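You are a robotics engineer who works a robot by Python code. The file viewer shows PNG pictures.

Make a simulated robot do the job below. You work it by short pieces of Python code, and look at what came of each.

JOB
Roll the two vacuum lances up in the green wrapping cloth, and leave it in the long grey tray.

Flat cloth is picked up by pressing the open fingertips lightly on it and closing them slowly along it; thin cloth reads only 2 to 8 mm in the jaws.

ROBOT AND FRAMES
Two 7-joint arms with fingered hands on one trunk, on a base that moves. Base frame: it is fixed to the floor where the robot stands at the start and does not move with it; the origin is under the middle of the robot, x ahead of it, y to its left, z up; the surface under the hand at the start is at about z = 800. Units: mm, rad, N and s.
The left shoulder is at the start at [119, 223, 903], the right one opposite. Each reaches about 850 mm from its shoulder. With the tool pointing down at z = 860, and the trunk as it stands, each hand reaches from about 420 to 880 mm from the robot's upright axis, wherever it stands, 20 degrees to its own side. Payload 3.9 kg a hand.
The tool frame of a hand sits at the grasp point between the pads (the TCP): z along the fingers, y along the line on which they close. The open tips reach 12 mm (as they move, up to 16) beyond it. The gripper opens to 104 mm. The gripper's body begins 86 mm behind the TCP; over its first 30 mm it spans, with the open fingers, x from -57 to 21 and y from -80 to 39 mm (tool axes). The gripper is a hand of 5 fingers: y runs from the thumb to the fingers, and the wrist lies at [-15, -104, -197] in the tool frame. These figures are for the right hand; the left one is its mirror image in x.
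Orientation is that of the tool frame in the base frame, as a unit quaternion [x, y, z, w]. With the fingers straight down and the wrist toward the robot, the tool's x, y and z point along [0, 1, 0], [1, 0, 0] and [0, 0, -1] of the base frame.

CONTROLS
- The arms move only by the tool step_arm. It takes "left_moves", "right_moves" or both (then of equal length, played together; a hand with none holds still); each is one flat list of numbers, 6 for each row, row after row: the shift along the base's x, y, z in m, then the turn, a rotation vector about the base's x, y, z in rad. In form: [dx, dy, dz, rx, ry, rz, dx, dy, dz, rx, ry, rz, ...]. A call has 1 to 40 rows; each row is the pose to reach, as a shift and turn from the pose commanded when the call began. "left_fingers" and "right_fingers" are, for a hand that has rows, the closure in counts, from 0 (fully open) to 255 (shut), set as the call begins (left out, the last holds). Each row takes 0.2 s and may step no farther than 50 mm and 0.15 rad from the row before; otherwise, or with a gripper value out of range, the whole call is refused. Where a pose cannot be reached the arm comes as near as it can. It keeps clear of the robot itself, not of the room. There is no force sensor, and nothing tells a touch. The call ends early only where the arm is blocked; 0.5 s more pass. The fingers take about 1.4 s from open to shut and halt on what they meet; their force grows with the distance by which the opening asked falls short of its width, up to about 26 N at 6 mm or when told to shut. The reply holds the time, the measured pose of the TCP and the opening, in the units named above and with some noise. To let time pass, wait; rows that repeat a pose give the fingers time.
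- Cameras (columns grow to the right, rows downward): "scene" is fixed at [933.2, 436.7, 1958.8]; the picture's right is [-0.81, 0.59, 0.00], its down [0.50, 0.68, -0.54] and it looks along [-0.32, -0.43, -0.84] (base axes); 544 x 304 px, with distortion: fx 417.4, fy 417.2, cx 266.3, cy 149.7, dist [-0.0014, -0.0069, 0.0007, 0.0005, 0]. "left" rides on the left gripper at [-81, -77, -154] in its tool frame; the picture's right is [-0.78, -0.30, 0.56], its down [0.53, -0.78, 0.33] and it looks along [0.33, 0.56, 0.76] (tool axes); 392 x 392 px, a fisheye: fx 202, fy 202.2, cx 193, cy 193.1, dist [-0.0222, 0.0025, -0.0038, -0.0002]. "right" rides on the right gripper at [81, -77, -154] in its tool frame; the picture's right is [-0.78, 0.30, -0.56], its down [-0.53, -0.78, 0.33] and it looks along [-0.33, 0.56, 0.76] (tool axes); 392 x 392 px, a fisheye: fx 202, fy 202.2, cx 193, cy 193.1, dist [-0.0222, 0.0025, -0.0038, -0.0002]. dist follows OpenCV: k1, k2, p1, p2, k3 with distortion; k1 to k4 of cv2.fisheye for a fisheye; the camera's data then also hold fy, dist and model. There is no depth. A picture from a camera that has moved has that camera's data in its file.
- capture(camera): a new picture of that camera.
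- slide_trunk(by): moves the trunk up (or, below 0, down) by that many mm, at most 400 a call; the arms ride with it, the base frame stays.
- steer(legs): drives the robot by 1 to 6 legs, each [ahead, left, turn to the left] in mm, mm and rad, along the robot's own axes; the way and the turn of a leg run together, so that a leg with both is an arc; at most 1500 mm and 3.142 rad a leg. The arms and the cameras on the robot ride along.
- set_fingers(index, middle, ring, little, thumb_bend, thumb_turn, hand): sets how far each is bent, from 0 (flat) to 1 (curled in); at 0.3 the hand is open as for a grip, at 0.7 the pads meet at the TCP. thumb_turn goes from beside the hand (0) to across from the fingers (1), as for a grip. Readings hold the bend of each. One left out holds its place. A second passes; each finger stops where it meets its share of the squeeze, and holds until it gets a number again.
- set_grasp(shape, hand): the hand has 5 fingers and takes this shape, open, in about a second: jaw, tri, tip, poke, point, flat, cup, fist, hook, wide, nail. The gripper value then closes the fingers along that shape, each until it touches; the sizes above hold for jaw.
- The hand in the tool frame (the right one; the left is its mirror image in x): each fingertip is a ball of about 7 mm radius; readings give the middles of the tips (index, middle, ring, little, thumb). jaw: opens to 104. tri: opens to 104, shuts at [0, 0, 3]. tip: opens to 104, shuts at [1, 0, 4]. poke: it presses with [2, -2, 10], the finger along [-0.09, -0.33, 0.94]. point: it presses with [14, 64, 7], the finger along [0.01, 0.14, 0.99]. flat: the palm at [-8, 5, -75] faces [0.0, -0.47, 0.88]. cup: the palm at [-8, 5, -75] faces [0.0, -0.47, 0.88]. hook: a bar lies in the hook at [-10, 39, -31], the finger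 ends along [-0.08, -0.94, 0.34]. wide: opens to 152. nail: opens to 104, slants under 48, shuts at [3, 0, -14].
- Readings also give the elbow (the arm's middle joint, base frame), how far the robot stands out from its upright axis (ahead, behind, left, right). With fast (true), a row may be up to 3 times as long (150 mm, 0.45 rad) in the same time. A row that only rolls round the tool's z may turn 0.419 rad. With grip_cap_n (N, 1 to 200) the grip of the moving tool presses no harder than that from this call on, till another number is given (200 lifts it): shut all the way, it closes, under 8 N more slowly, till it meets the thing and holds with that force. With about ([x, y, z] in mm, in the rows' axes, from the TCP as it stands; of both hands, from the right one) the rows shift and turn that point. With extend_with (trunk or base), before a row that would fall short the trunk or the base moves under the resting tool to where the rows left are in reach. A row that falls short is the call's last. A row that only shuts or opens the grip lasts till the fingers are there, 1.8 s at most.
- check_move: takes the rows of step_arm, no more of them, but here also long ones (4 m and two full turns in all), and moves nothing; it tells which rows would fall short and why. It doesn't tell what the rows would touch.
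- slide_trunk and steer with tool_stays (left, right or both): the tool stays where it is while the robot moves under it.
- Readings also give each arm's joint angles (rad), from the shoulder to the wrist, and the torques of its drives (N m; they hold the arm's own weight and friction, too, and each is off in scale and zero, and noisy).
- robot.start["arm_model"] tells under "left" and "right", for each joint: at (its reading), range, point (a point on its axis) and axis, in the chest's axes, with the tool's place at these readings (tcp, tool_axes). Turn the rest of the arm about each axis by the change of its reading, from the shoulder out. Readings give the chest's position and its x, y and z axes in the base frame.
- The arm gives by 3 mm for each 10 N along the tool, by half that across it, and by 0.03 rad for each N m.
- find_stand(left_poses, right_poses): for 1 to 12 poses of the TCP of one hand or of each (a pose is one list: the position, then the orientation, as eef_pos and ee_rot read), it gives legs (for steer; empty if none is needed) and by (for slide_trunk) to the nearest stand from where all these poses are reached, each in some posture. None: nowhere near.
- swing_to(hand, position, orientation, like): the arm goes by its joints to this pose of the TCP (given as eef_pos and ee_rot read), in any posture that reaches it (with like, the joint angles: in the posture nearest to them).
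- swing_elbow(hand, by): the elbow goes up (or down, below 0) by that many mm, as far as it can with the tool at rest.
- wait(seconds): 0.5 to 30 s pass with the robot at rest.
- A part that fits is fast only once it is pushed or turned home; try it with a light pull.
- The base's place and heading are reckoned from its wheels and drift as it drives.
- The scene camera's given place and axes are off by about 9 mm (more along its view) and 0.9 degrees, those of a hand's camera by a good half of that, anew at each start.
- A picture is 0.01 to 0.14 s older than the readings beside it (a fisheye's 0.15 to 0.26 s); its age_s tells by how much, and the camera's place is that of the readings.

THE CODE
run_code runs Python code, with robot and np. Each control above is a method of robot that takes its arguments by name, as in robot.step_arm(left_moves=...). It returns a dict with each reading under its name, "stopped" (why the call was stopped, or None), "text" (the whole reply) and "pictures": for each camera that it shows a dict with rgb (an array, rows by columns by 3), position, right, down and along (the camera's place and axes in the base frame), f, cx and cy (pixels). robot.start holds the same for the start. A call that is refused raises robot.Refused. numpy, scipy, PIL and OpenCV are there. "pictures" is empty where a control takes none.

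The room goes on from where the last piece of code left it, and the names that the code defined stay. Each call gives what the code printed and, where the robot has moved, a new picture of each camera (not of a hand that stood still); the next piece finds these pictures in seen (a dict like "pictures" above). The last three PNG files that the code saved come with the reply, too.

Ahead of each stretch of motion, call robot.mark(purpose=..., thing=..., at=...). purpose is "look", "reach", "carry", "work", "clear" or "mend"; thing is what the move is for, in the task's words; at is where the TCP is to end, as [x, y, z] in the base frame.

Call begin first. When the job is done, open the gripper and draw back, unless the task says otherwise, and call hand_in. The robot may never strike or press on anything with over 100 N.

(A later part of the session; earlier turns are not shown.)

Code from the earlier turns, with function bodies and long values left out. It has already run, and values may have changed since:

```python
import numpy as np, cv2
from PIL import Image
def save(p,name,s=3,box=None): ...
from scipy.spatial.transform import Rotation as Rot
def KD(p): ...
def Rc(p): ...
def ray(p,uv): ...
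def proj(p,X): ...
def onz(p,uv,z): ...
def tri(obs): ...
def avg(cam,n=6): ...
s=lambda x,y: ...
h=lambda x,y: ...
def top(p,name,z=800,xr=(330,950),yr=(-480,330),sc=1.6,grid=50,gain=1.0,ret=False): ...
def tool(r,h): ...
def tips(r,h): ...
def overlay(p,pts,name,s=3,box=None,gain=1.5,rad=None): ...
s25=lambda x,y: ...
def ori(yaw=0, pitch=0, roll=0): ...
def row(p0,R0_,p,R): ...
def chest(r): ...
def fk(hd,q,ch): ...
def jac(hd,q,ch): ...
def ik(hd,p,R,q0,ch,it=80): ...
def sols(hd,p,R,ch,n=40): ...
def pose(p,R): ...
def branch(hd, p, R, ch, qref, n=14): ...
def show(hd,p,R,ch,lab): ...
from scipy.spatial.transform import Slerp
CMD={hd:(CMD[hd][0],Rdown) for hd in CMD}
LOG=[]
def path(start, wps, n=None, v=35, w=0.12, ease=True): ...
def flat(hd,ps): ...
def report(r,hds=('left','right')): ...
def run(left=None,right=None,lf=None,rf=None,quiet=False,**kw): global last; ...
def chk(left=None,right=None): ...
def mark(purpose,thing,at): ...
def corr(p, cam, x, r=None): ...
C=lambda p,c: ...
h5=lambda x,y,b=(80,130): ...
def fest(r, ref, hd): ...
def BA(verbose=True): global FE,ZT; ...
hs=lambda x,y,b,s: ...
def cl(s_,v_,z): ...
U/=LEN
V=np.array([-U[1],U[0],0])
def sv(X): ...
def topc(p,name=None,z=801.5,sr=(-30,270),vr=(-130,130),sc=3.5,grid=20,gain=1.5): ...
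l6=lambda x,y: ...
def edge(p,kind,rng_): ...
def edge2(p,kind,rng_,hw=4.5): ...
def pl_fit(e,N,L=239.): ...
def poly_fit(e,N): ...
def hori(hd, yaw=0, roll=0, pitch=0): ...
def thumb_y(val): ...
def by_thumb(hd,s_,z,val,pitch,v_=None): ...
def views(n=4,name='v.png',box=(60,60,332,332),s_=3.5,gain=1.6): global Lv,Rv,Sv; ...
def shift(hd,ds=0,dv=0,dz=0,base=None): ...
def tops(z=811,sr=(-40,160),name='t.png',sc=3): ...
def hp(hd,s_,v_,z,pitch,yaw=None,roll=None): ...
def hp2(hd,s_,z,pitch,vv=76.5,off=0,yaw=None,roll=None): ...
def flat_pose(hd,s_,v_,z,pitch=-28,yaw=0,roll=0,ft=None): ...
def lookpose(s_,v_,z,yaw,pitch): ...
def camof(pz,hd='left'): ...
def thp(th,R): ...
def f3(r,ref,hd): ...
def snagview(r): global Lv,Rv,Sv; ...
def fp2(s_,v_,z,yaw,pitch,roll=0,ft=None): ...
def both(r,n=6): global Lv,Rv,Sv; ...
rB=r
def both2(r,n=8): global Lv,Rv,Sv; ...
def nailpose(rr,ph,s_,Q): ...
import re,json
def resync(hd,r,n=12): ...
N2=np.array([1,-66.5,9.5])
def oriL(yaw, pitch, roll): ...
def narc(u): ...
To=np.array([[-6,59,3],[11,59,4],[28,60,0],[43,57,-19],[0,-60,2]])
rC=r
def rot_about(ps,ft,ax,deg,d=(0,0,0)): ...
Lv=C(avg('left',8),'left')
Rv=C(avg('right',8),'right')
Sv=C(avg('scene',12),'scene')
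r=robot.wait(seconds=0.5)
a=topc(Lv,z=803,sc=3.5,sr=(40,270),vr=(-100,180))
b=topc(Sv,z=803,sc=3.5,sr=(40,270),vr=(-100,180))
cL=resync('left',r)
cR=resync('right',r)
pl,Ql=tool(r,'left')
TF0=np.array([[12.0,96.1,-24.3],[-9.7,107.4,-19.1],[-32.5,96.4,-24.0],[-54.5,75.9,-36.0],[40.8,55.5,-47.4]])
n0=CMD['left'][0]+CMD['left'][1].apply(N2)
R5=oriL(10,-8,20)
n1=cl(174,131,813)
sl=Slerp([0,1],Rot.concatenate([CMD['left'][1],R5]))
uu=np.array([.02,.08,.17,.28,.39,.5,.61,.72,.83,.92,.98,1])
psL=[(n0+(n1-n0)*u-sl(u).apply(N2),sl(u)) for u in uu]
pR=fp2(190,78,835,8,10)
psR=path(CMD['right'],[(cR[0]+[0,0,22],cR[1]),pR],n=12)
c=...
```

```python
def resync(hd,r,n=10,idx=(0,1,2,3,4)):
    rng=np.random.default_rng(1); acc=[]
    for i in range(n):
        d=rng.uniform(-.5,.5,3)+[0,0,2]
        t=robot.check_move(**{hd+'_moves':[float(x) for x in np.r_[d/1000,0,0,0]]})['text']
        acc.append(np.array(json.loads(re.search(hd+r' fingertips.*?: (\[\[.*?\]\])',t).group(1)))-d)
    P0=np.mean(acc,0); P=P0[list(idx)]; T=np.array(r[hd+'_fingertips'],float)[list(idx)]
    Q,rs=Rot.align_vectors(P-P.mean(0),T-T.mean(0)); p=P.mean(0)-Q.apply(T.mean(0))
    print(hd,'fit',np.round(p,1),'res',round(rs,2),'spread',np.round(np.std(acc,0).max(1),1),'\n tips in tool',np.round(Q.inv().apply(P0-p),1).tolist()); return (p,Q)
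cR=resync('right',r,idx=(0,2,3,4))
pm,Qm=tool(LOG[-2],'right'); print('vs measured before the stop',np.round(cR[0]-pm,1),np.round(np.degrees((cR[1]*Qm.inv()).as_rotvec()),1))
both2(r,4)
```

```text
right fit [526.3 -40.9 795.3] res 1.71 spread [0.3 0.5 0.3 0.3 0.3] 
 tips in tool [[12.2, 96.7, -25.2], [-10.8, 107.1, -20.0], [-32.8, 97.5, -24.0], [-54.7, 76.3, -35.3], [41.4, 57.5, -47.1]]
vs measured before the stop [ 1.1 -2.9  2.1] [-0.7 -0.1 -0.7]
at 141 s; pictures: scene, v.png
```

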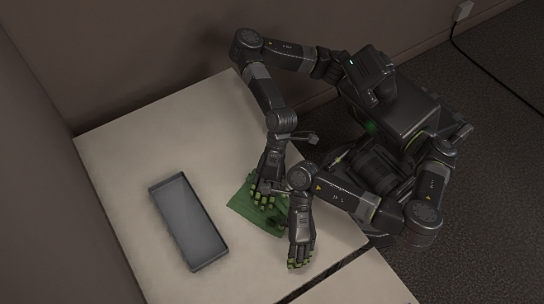

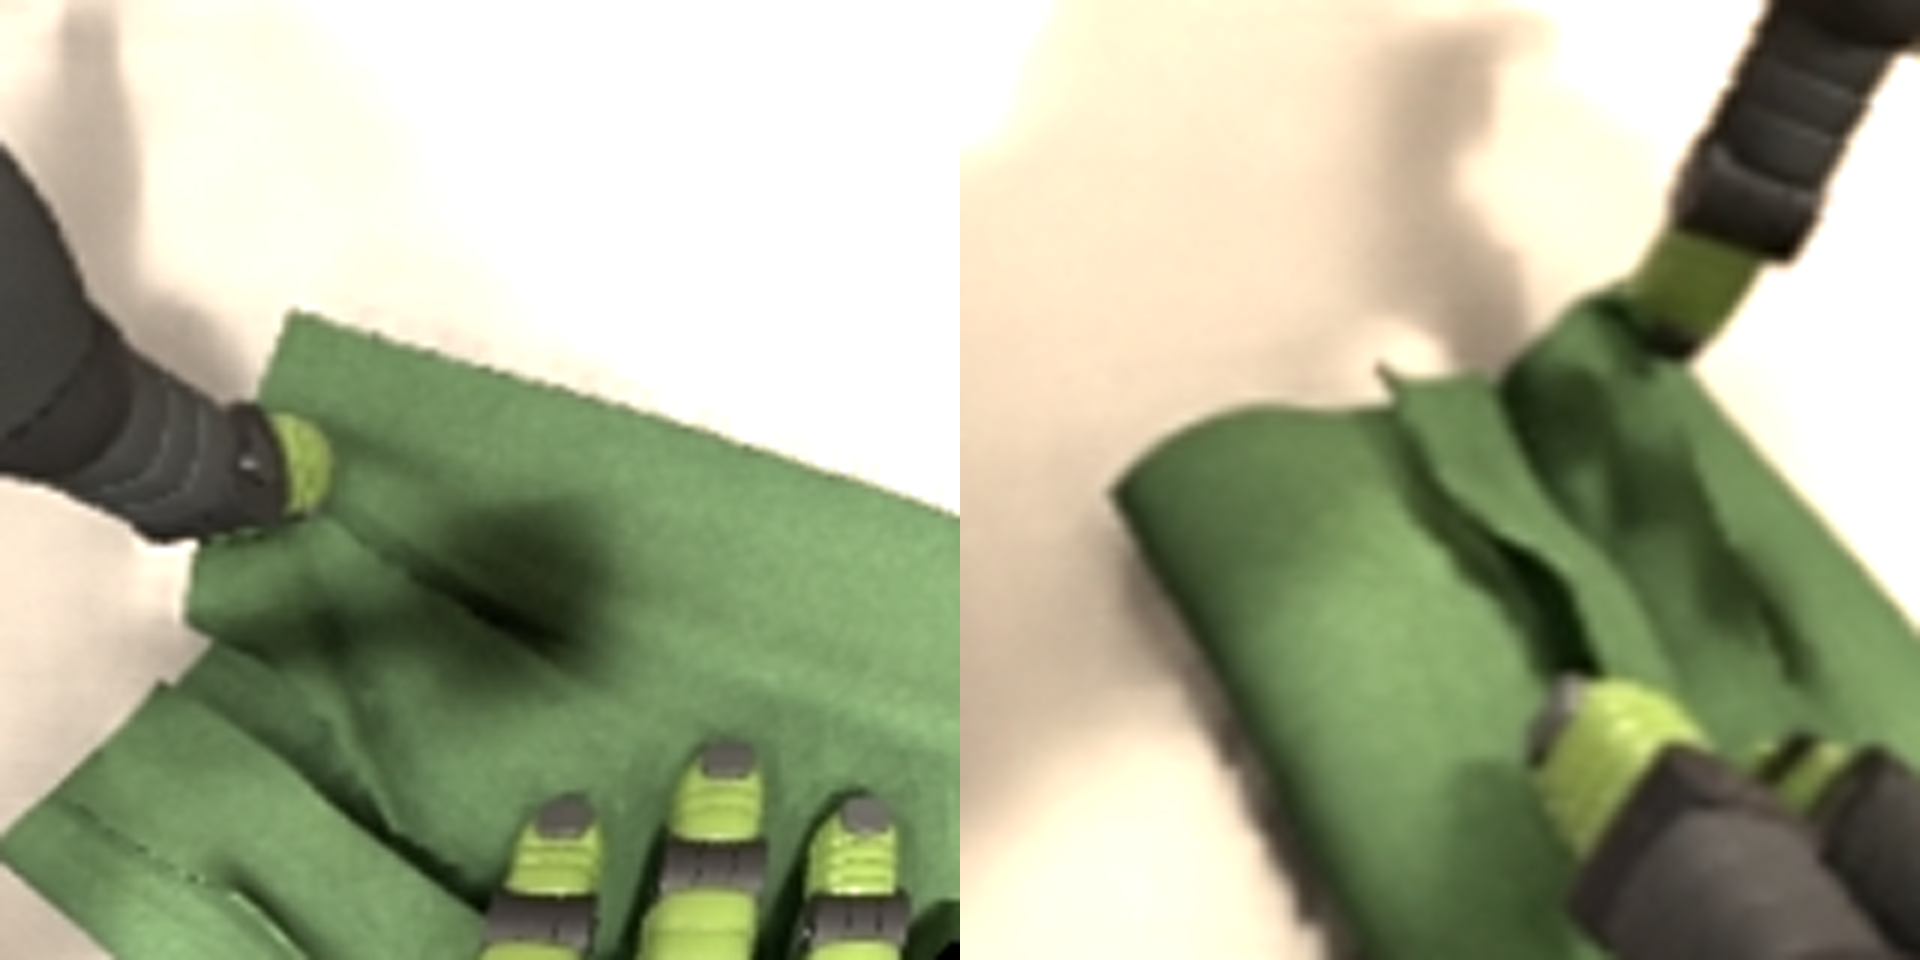

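```python
CMD['right']=cR
psR=path(CMD['right'],[(cR[0]+[0,0,24],cR[1]),fp2(190,78,838,8,10)],n=12)
mark('mend','green wrapping cloth',psL[-1][0])
r=run(left=psL,right=psR)
print([np.round(sv(t),1) for t in tips(r,'right')],np.round(sv(tips(r,'left')[4]),1))
both2(r)
a=topc(Lv,z=803,sc=3.5,sr=(40,270),vr=(-100,180)); b=topc(Sv,z=803,sc=3.5,sr=(40,270),vr=(-100,180))
Image.fromarray(np.hstack([a,b])).save('t.png')
```

```text
t 144.5 stopped None
left pos [686.5  98.7 830.9] err [-1.11 -0.13 -0.53] roterr [0.08 0.01 0.31] grip 100.4 
   q [2.281, 0.679, -1.716, 1.714, 1.171, -1.002, 1.4] tau [14.64, -1.95, 8.41, -1.9, -0.69, 0.61, -0.07] elbow [373.3, 412.5, 986.2]
   tips [[-6.7, 57.7, 3.6], [11.1, 59.3, 3.7], [27.4, 59.8, 0.1], [42.6, 56.7, -18.7], [0.0, -60.7, 2.5]] bend [0.31, 0.3, 0.3, 0.31, 0.31, 0.97]
right pos [525.1  41.4 836.5] err [-0.59  1.61 -1.34] roterr [ 0.37 -0.82 -0.34] grip 0.2 
   q [2.505, 0.225, -1.721, 1.742, -1.543, 1.396, -1.672] tau [14.27, 2.0, 5.98, -3.42, -0.74, -0.26, -0.13] elbow [397.4, -278.6, 1072.3]
   tips [[12.3, 96.5, -25.9], [-11.4, 106.1, -19.6], [-32.6, 98.0, -23.0], [-54.5, 75.9, -36.0], [40.9, 57.7, -46.7]] bend [0.0, 0.0, 0.0, 0.0, 0.32, 0.0]
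[array([176.8,  99.4, 846.8]), array([188.3,  77.1, 838.9]), array([183.8,  55. , 843.4]), array([167.1,  30.6, 859.7]), array([138.3, 122.9, 873.6])] [177.4 132.7 820.1]
at 144 s; pictures: scene, right, left, v.png, t.png
```

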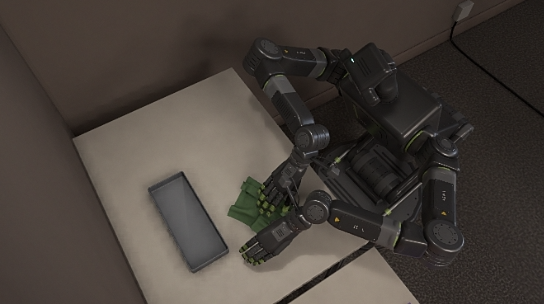

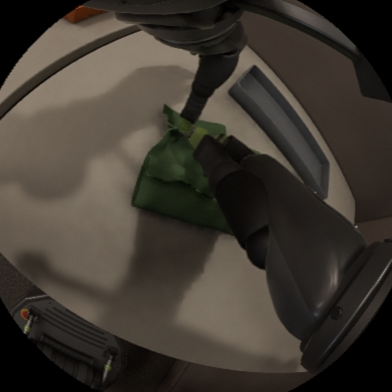

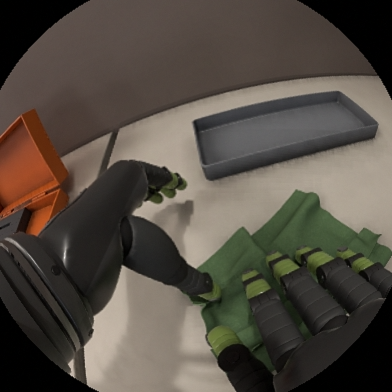

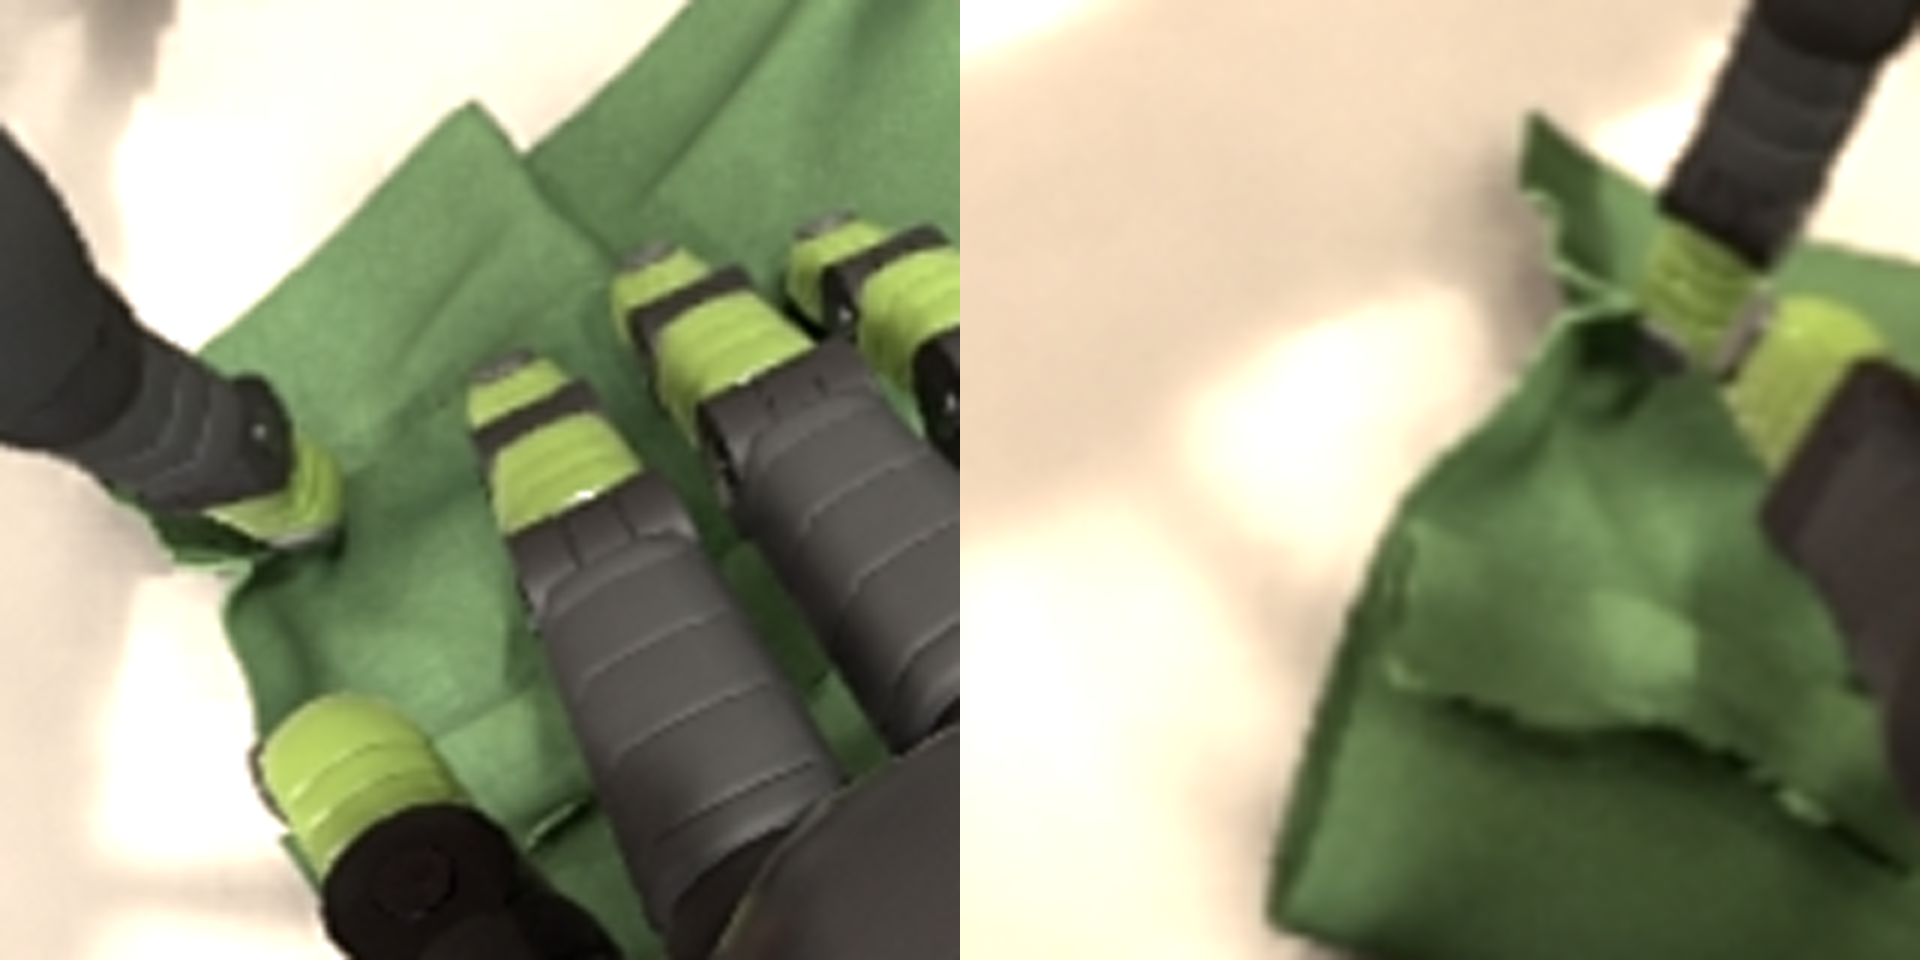

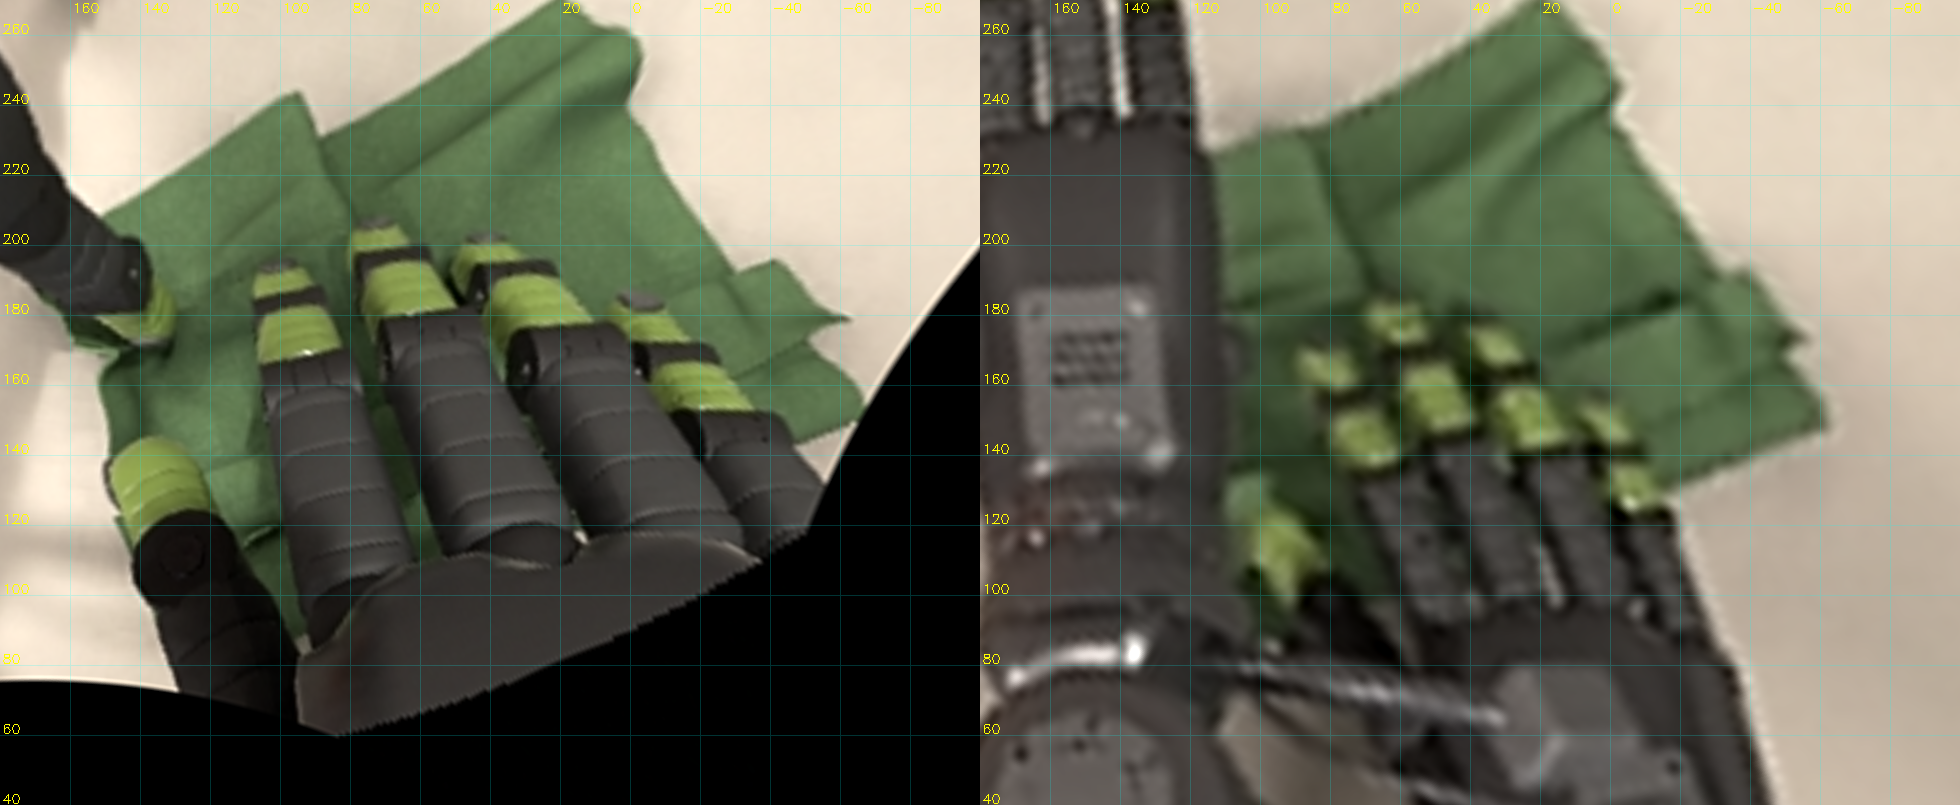

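```python
Lv=C(avg('left',16),'left');Rv=C(avg('right',16),'right');Sv=C(avg('scene',16),'scene')
a=overlay(Lv,None,None,5,(185,170,392,377),gain=2.0); b=overlay(Rv,None,None,7,(120,95,268,243),gain=3)
Image.fromarray(np.hstack([a,b[:a.shape[0]]])).save('v.png')
Image.fromarray(overlay(Sv,None,None,11,(210,155,320,255),gain=1.5)).save('s.png')
```

```text
at 144 s; pictures: s.png
```

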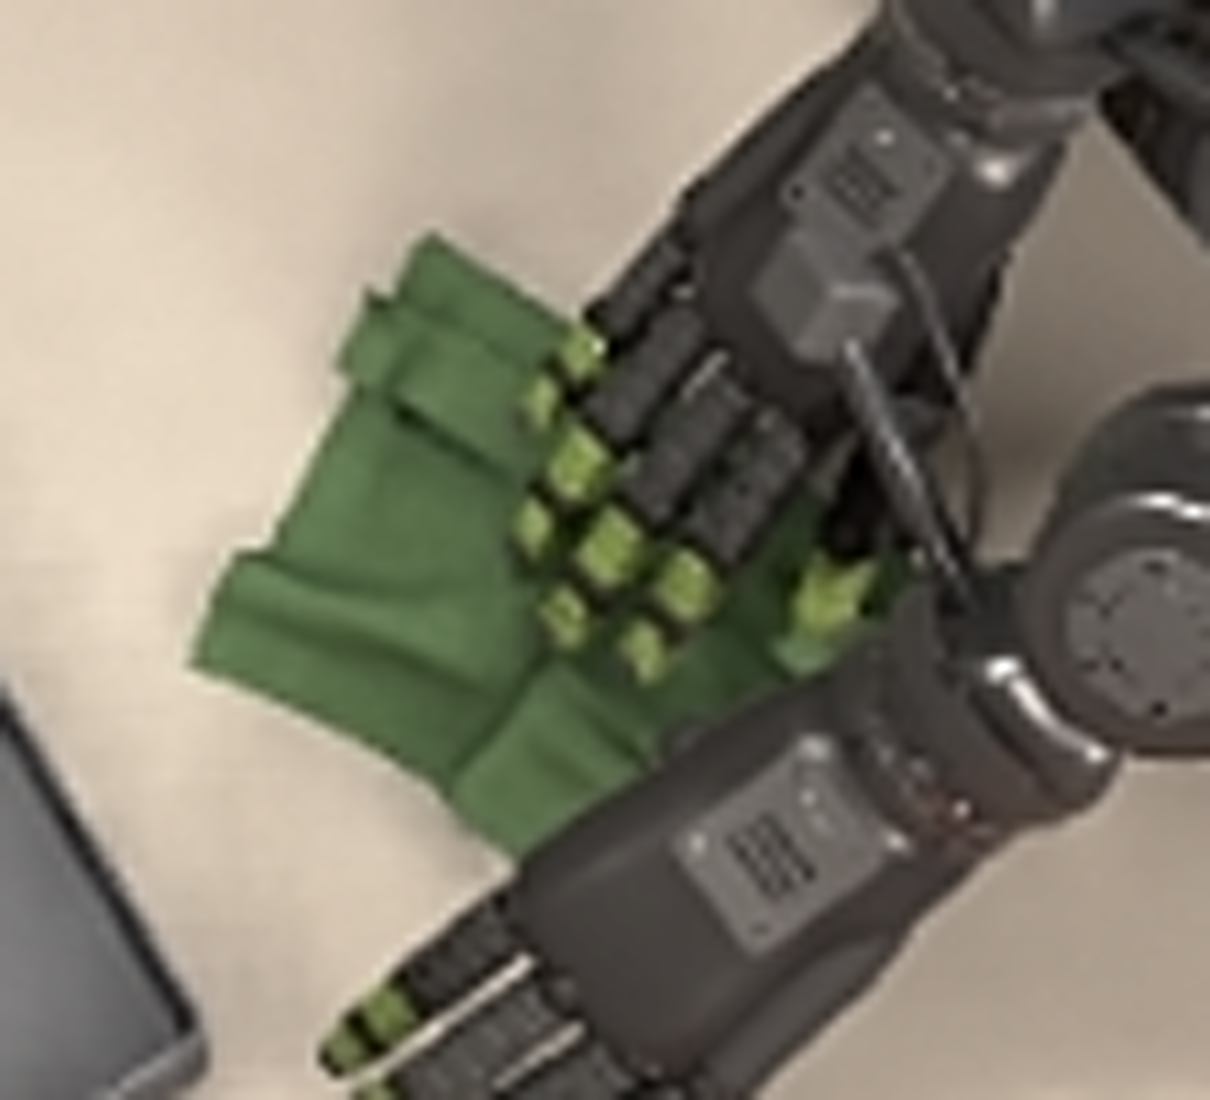

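View v.png

```text
The path v.png is not an absolute path, it should start with `/`. Maybe you meant /v.png?
```

```python
Image.fromarray(np.hstack([a,b[:a.shape[0]]])).save('w.png'); print(a.shape,b.shape)
```

```text
(1035, 1035, 3) (1036, 1036, 3)
at 144 s; pictures: none, as the robot has not moved
```

```python
Image.fromarray(a).save('v.png'); Image.fromarray(b).save('w.png')
```

```text
at 144 s; pictures: v.png, w.png
```

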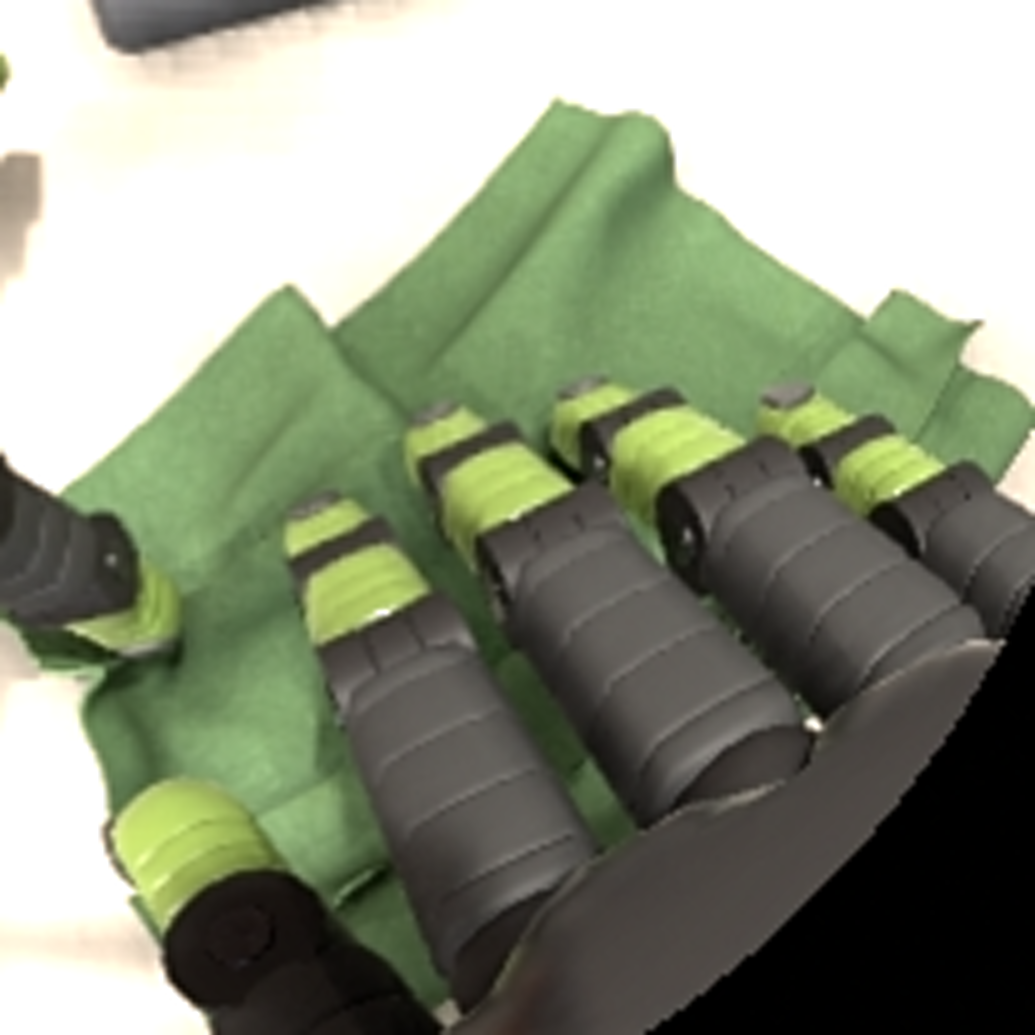

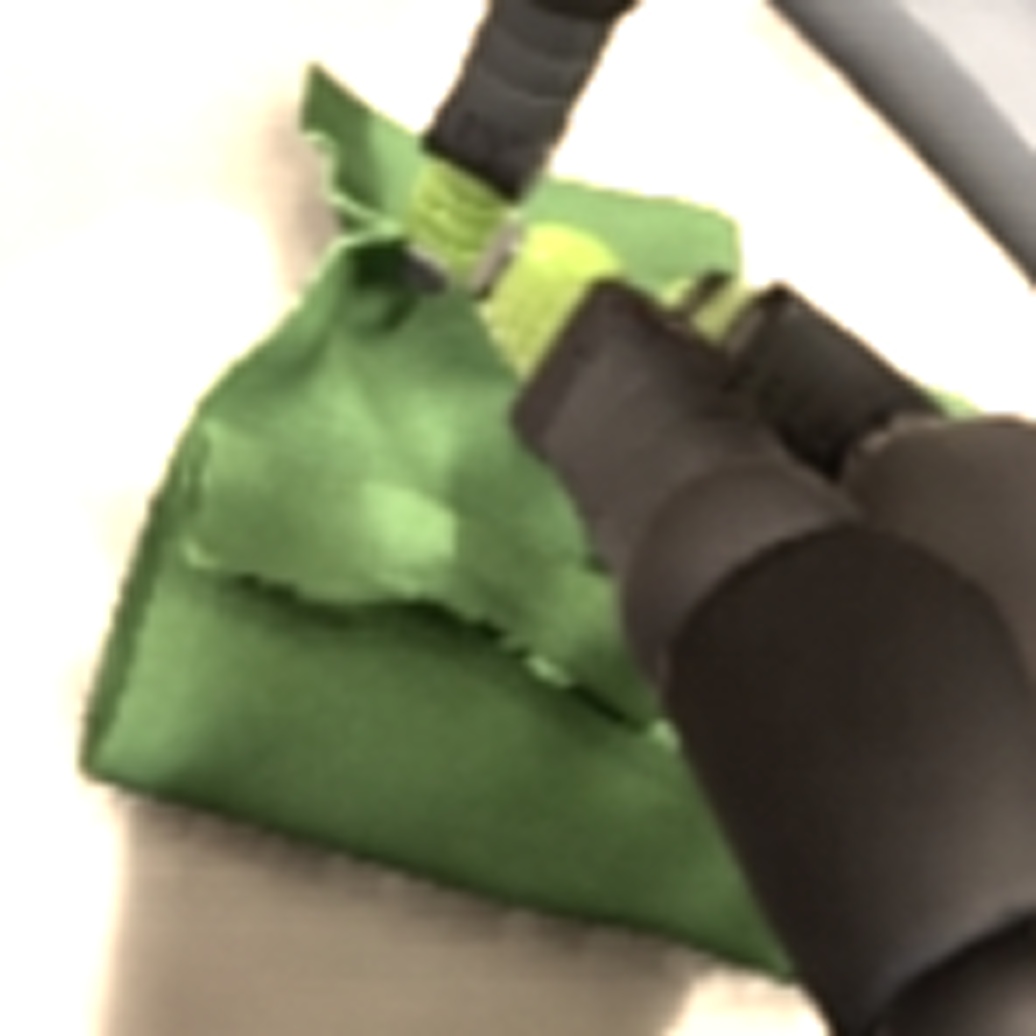

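```python
rD=r
n0=CMD['left'][0]+CMD['left'][1].apply(N2)
R6=oriL(10,-10,45); n1=cl(171,131,822)
sl=Slerp([0,1],Rot.concatenate([CMD['left'][1],R6]))
uu=np.array([.04,.15,.32,.5,.68,.85,.96,1])
psL=[(n0+(n1-n0)*u-sl(u).apply(N2),sl(u)) for u in uu]
print([int((p+Q.apply(To))[:,2].min()) for p,Q in psL])
psR=path(CMD['right'],[fp2(181,44,822,25,10)],n=8)
chk(left=psL,right=psR)
for ps,T_,c in((psL[-1],To,-81),(psR[-1],TF0,81)):
    p,Q=ps; print(np.round([sv(x) for x in p+Q.apply(T_)]).astype(int).tolist(),'cam',np.round(sv(p+Q.apply([c,-77,-154]))),'wrist',np.round(sv(p+Q.apply([0,-104,-197]))))
```

```text
[821, 822, 823, 825, 826, 827, 828, 829]
every row is in reach
left fingertips at the last pose, as now bent (base frame): [[741.0, 101.0, 853.0], [743.0, 113.0, 840.0], [744.0, 127.0, 832.0], [738.0, 151.0, 834.0], [625.0, 96.0, 829.0]]
right fingertips at the last pose, as now bent (base frame): [[607.0, 21.0, 830.0], [623.0, 2.0, 822.0], [623.0, -21.0, 829.0], [613.0, -49.0, 843.0], [564.0, 36.0, 858.0]]
[[291, 152, 853], [291, 163, 841], [291, 178, 832], [284, 202, 834], [175, 136, 829]] cam [121. 181. 991.] wrist [ 84. 263. 960.]
[[163, 59, 829], [181, 44, 822], [182, 19, 829], [174, -8, 844], [118, 70, 859]] cam [ -1.  59. 987.] wrist [  16.  -22. 1034.]
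at 144 s; pictures: scene
```

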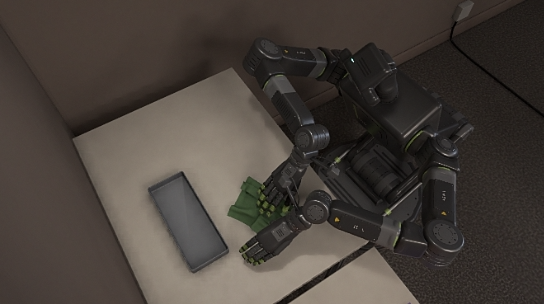

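```python
mark('mend','green wrapping cloth',psR[-1][0])
r=run(left=psL,right=psR); rE=r
print([np.round(sv(t),1) for t in tips(r,'right')],np.round(sv(tips(r,'left')[4]),1))
def three(r,n=8):
    global Lv,Rv,Sv
    Lv=C(avg('left',n),'left');Rv=C(avg('right',n),'right');Sv=C(avg('scene',n),'scene')
    th=tips(r,'left')[4]
    u=proj(Lv,th[None])[0].astype(int); a=overlay(Lv,None,None,6,(u[0]-30,u[1]-100,u[0]+130,u[1]+60),gain=1.9)
    u=proj(Rv,th[None])[0].astype(int); b=overlay(Rv,None,None,8,(u[0]-70,u[1]-30,u[0]+50,u[1]+90),gain=2.3)
    Image.fromarray(np.hstack([a,b])).save('v.png')
    Image.fromarray(overlay(Sv,None,None,10,(205,155,325,255),gain=1.4)).save('s.png')
three(r)
```

```text
t 146.6 stopped None
left pos [683.8 101.4 840.6] err [-0.11 -1.33 -0.26] roterr [-0.09 -0.26  0.08] grip 96.9 
   q [2.135, 0.887, -1.632, 1.794, 1.161, -0.59, 1.485] tau [13.5, 0.23, 8.7, -1.53, -0.73, 0.65, -0.24] elbow [340.7, 465.3, 938.3]
   tips [[-6.7, 57.7, 3.6], [11.1, 59.3, 3.7], [27.4, 59.8, 0.1], [42.6, 56.7, -18.7], [-2.5, -57.7, 2.0]] bend [0.31, 0.3, 0.3, 0.31, 0.34, 0.96]
right pos [517.4 -23.9 822.6] err [-0.34  1.61  0.76] roterr [ 0.71 -0.89 -0.09] grip 0.2 
   q [2.48, 0.489, -1.717, 1.934, -1.555, 1.271, -2.016] tau [13.86, 1.01, 5.55, -3.25, -0.61, 0.38, 0.04] elbow [383.7, -359.9, 1046.1]
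   tips [[12.3, 96.5, -25.9], [-8.2, 107.1, -21.2], [-32.6, 98.0, -23.0], [-54.5, 75.9, -36.0], [40.9, 57.7, -46.7]] bend [0.0, 0.0, 0.0, 0.0, 0.32, 0.0]
[array([162.5,  61.2, 833.3]), array([180. ,  46.8, 826.9]), array([182.4,  21. , 829.9]), array([173.7,  -7.4, 846.1]), array([118.7,  72.2, 860. ])] [177.8 133.6 830.7]
at 147 s; pictures: scene, right, left, v.png, s.png
```

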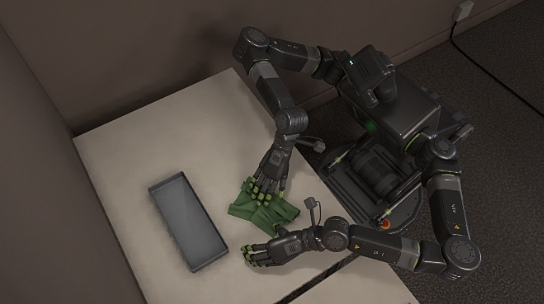

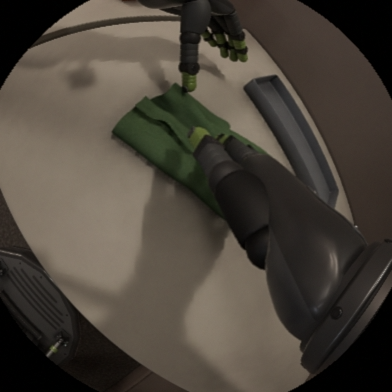

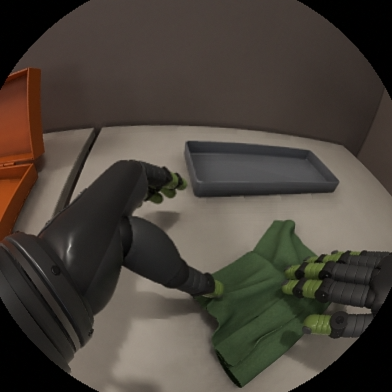

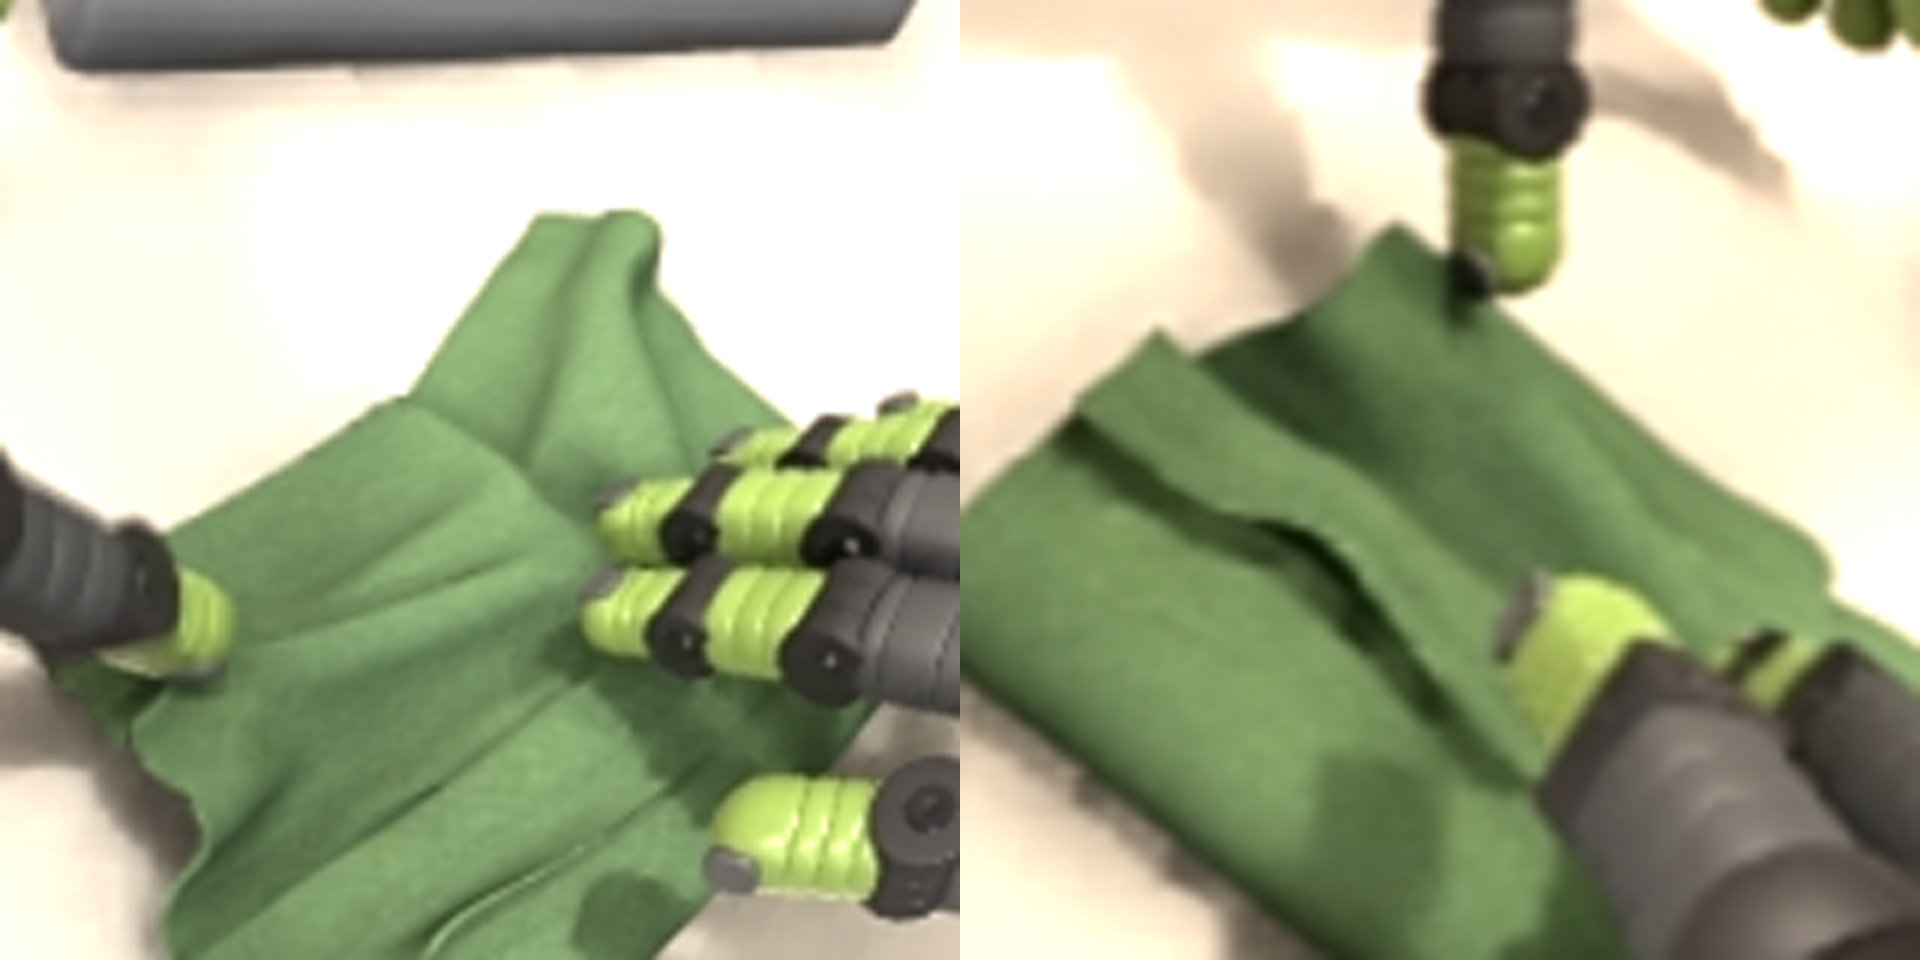

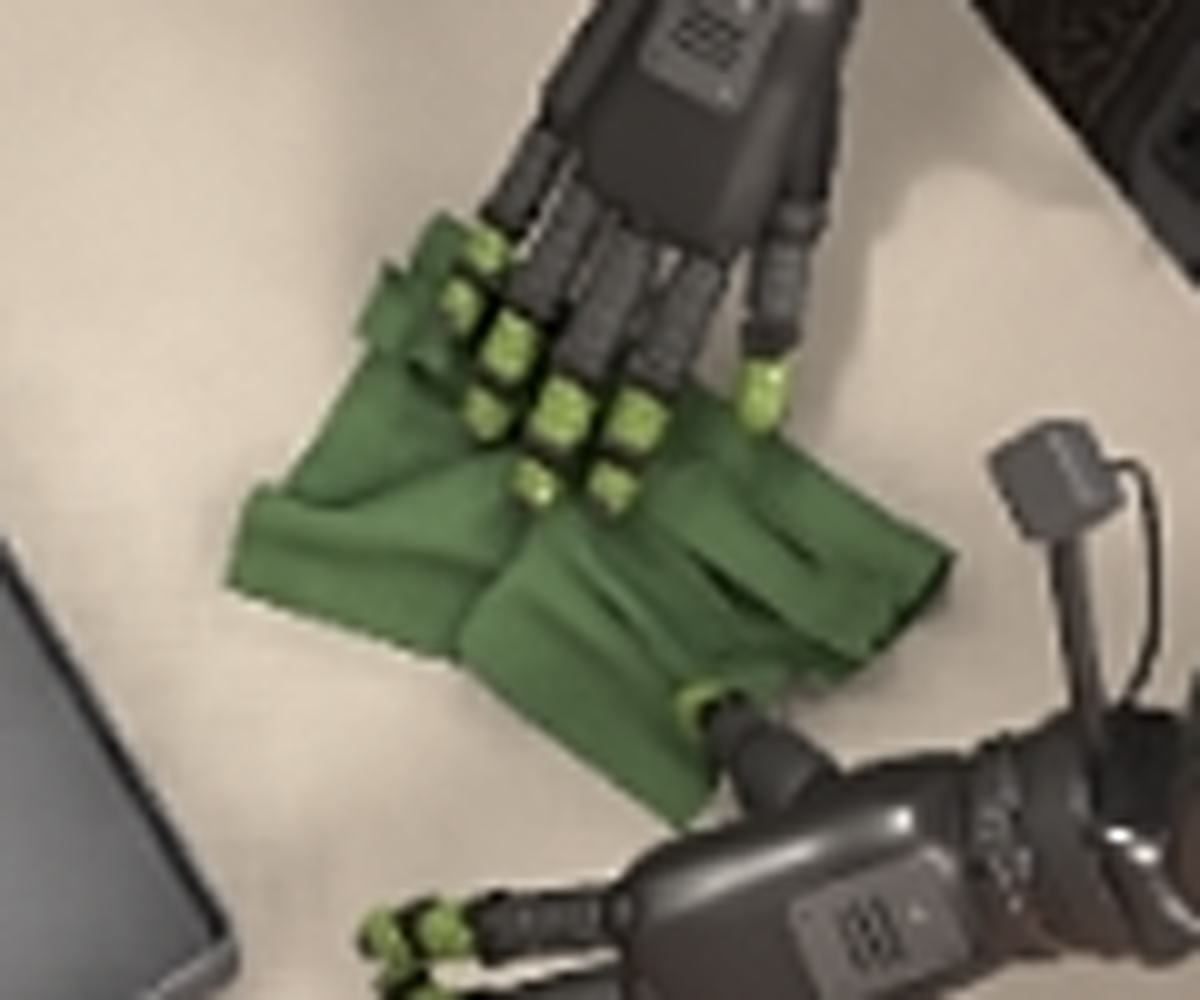

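```python
def apart(dl,dr,n=5):
    p,Q=CMD['left']; a=path(CMD['left'],[(p+(V*.995-U*.1)*dl,Q)],n=n)
    p,Q=CMD['right']; b=path(CMD['right'],[(p-(V*.995-U*.1)*dr,Q)],n=n)
    mark('mend','green wrapping cloth',a[-1][0])
    r=run(left=a,right=b)
    print('dF left',f3(r,rE,'left'),'right',f3(r,rE,'right'))
    print(np.round(sv(tips(r,'right')[1]),1),np.round(sv(tips(r,'left')[4]),1))
    return r
r=apart(10,12); three(r,4)
```

```text
t 148.4 stopped None
left pos [682.  107.5 841.4] err [-1.73 -5.22  0.54] roterr [-0.47 -0.21  0.63] grip 101.9 
   q [2.131, 0.902, -1.628, 1.803, 1.155, -0.588, 1.494] tau [13.67, 4.58, 8.06, -3.84, -1.42, -0.41, -0.75] elbow [337.6, 467.3, 934.8]
   tips [[-6.7, 57.7, 3.6], [11.1, 59.3, 3.7], [27.4, 59.8, 0.1], [42.6, 56.7, -18.7], [-4.7, -59.3, 2.9]] bend [0.31, 0.3, 0.3, 0.31, 0.31, 0.89]
right pos [517.9 -32.  820.1] err [-0.06  5.51 -1.74] roterr [ 1.06 -0.96  1.96] grip 0.2 
   q [2.471, 0.527, -1.712, 1.953, -1.555, 1.258, -2.066] tau [13.24, 4.29, 3.37, -4.34, -0.73, 2.71, 0.45] elbow [374.8, -372.4, 1039.4]
   tips [[12.3, 96.5, -25.9], [-6.2, 107.9, -21.7], [-32.6, 98.0, -23.0], [-54.5, 75.9, -36.0], [40.9, 57.7, -46.7]] bend [0.0, 0.0, 0.0, 0.0, 0.32, 0.0]
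dF left [ 0.4 -8.1 -0.1] right [ 0.3 10.2 -0.1]
[179.6  44.5 825.1] [174.3 136.5 832.2]
at 148 s; pictures: scene, right, left, v.png, s.png
```

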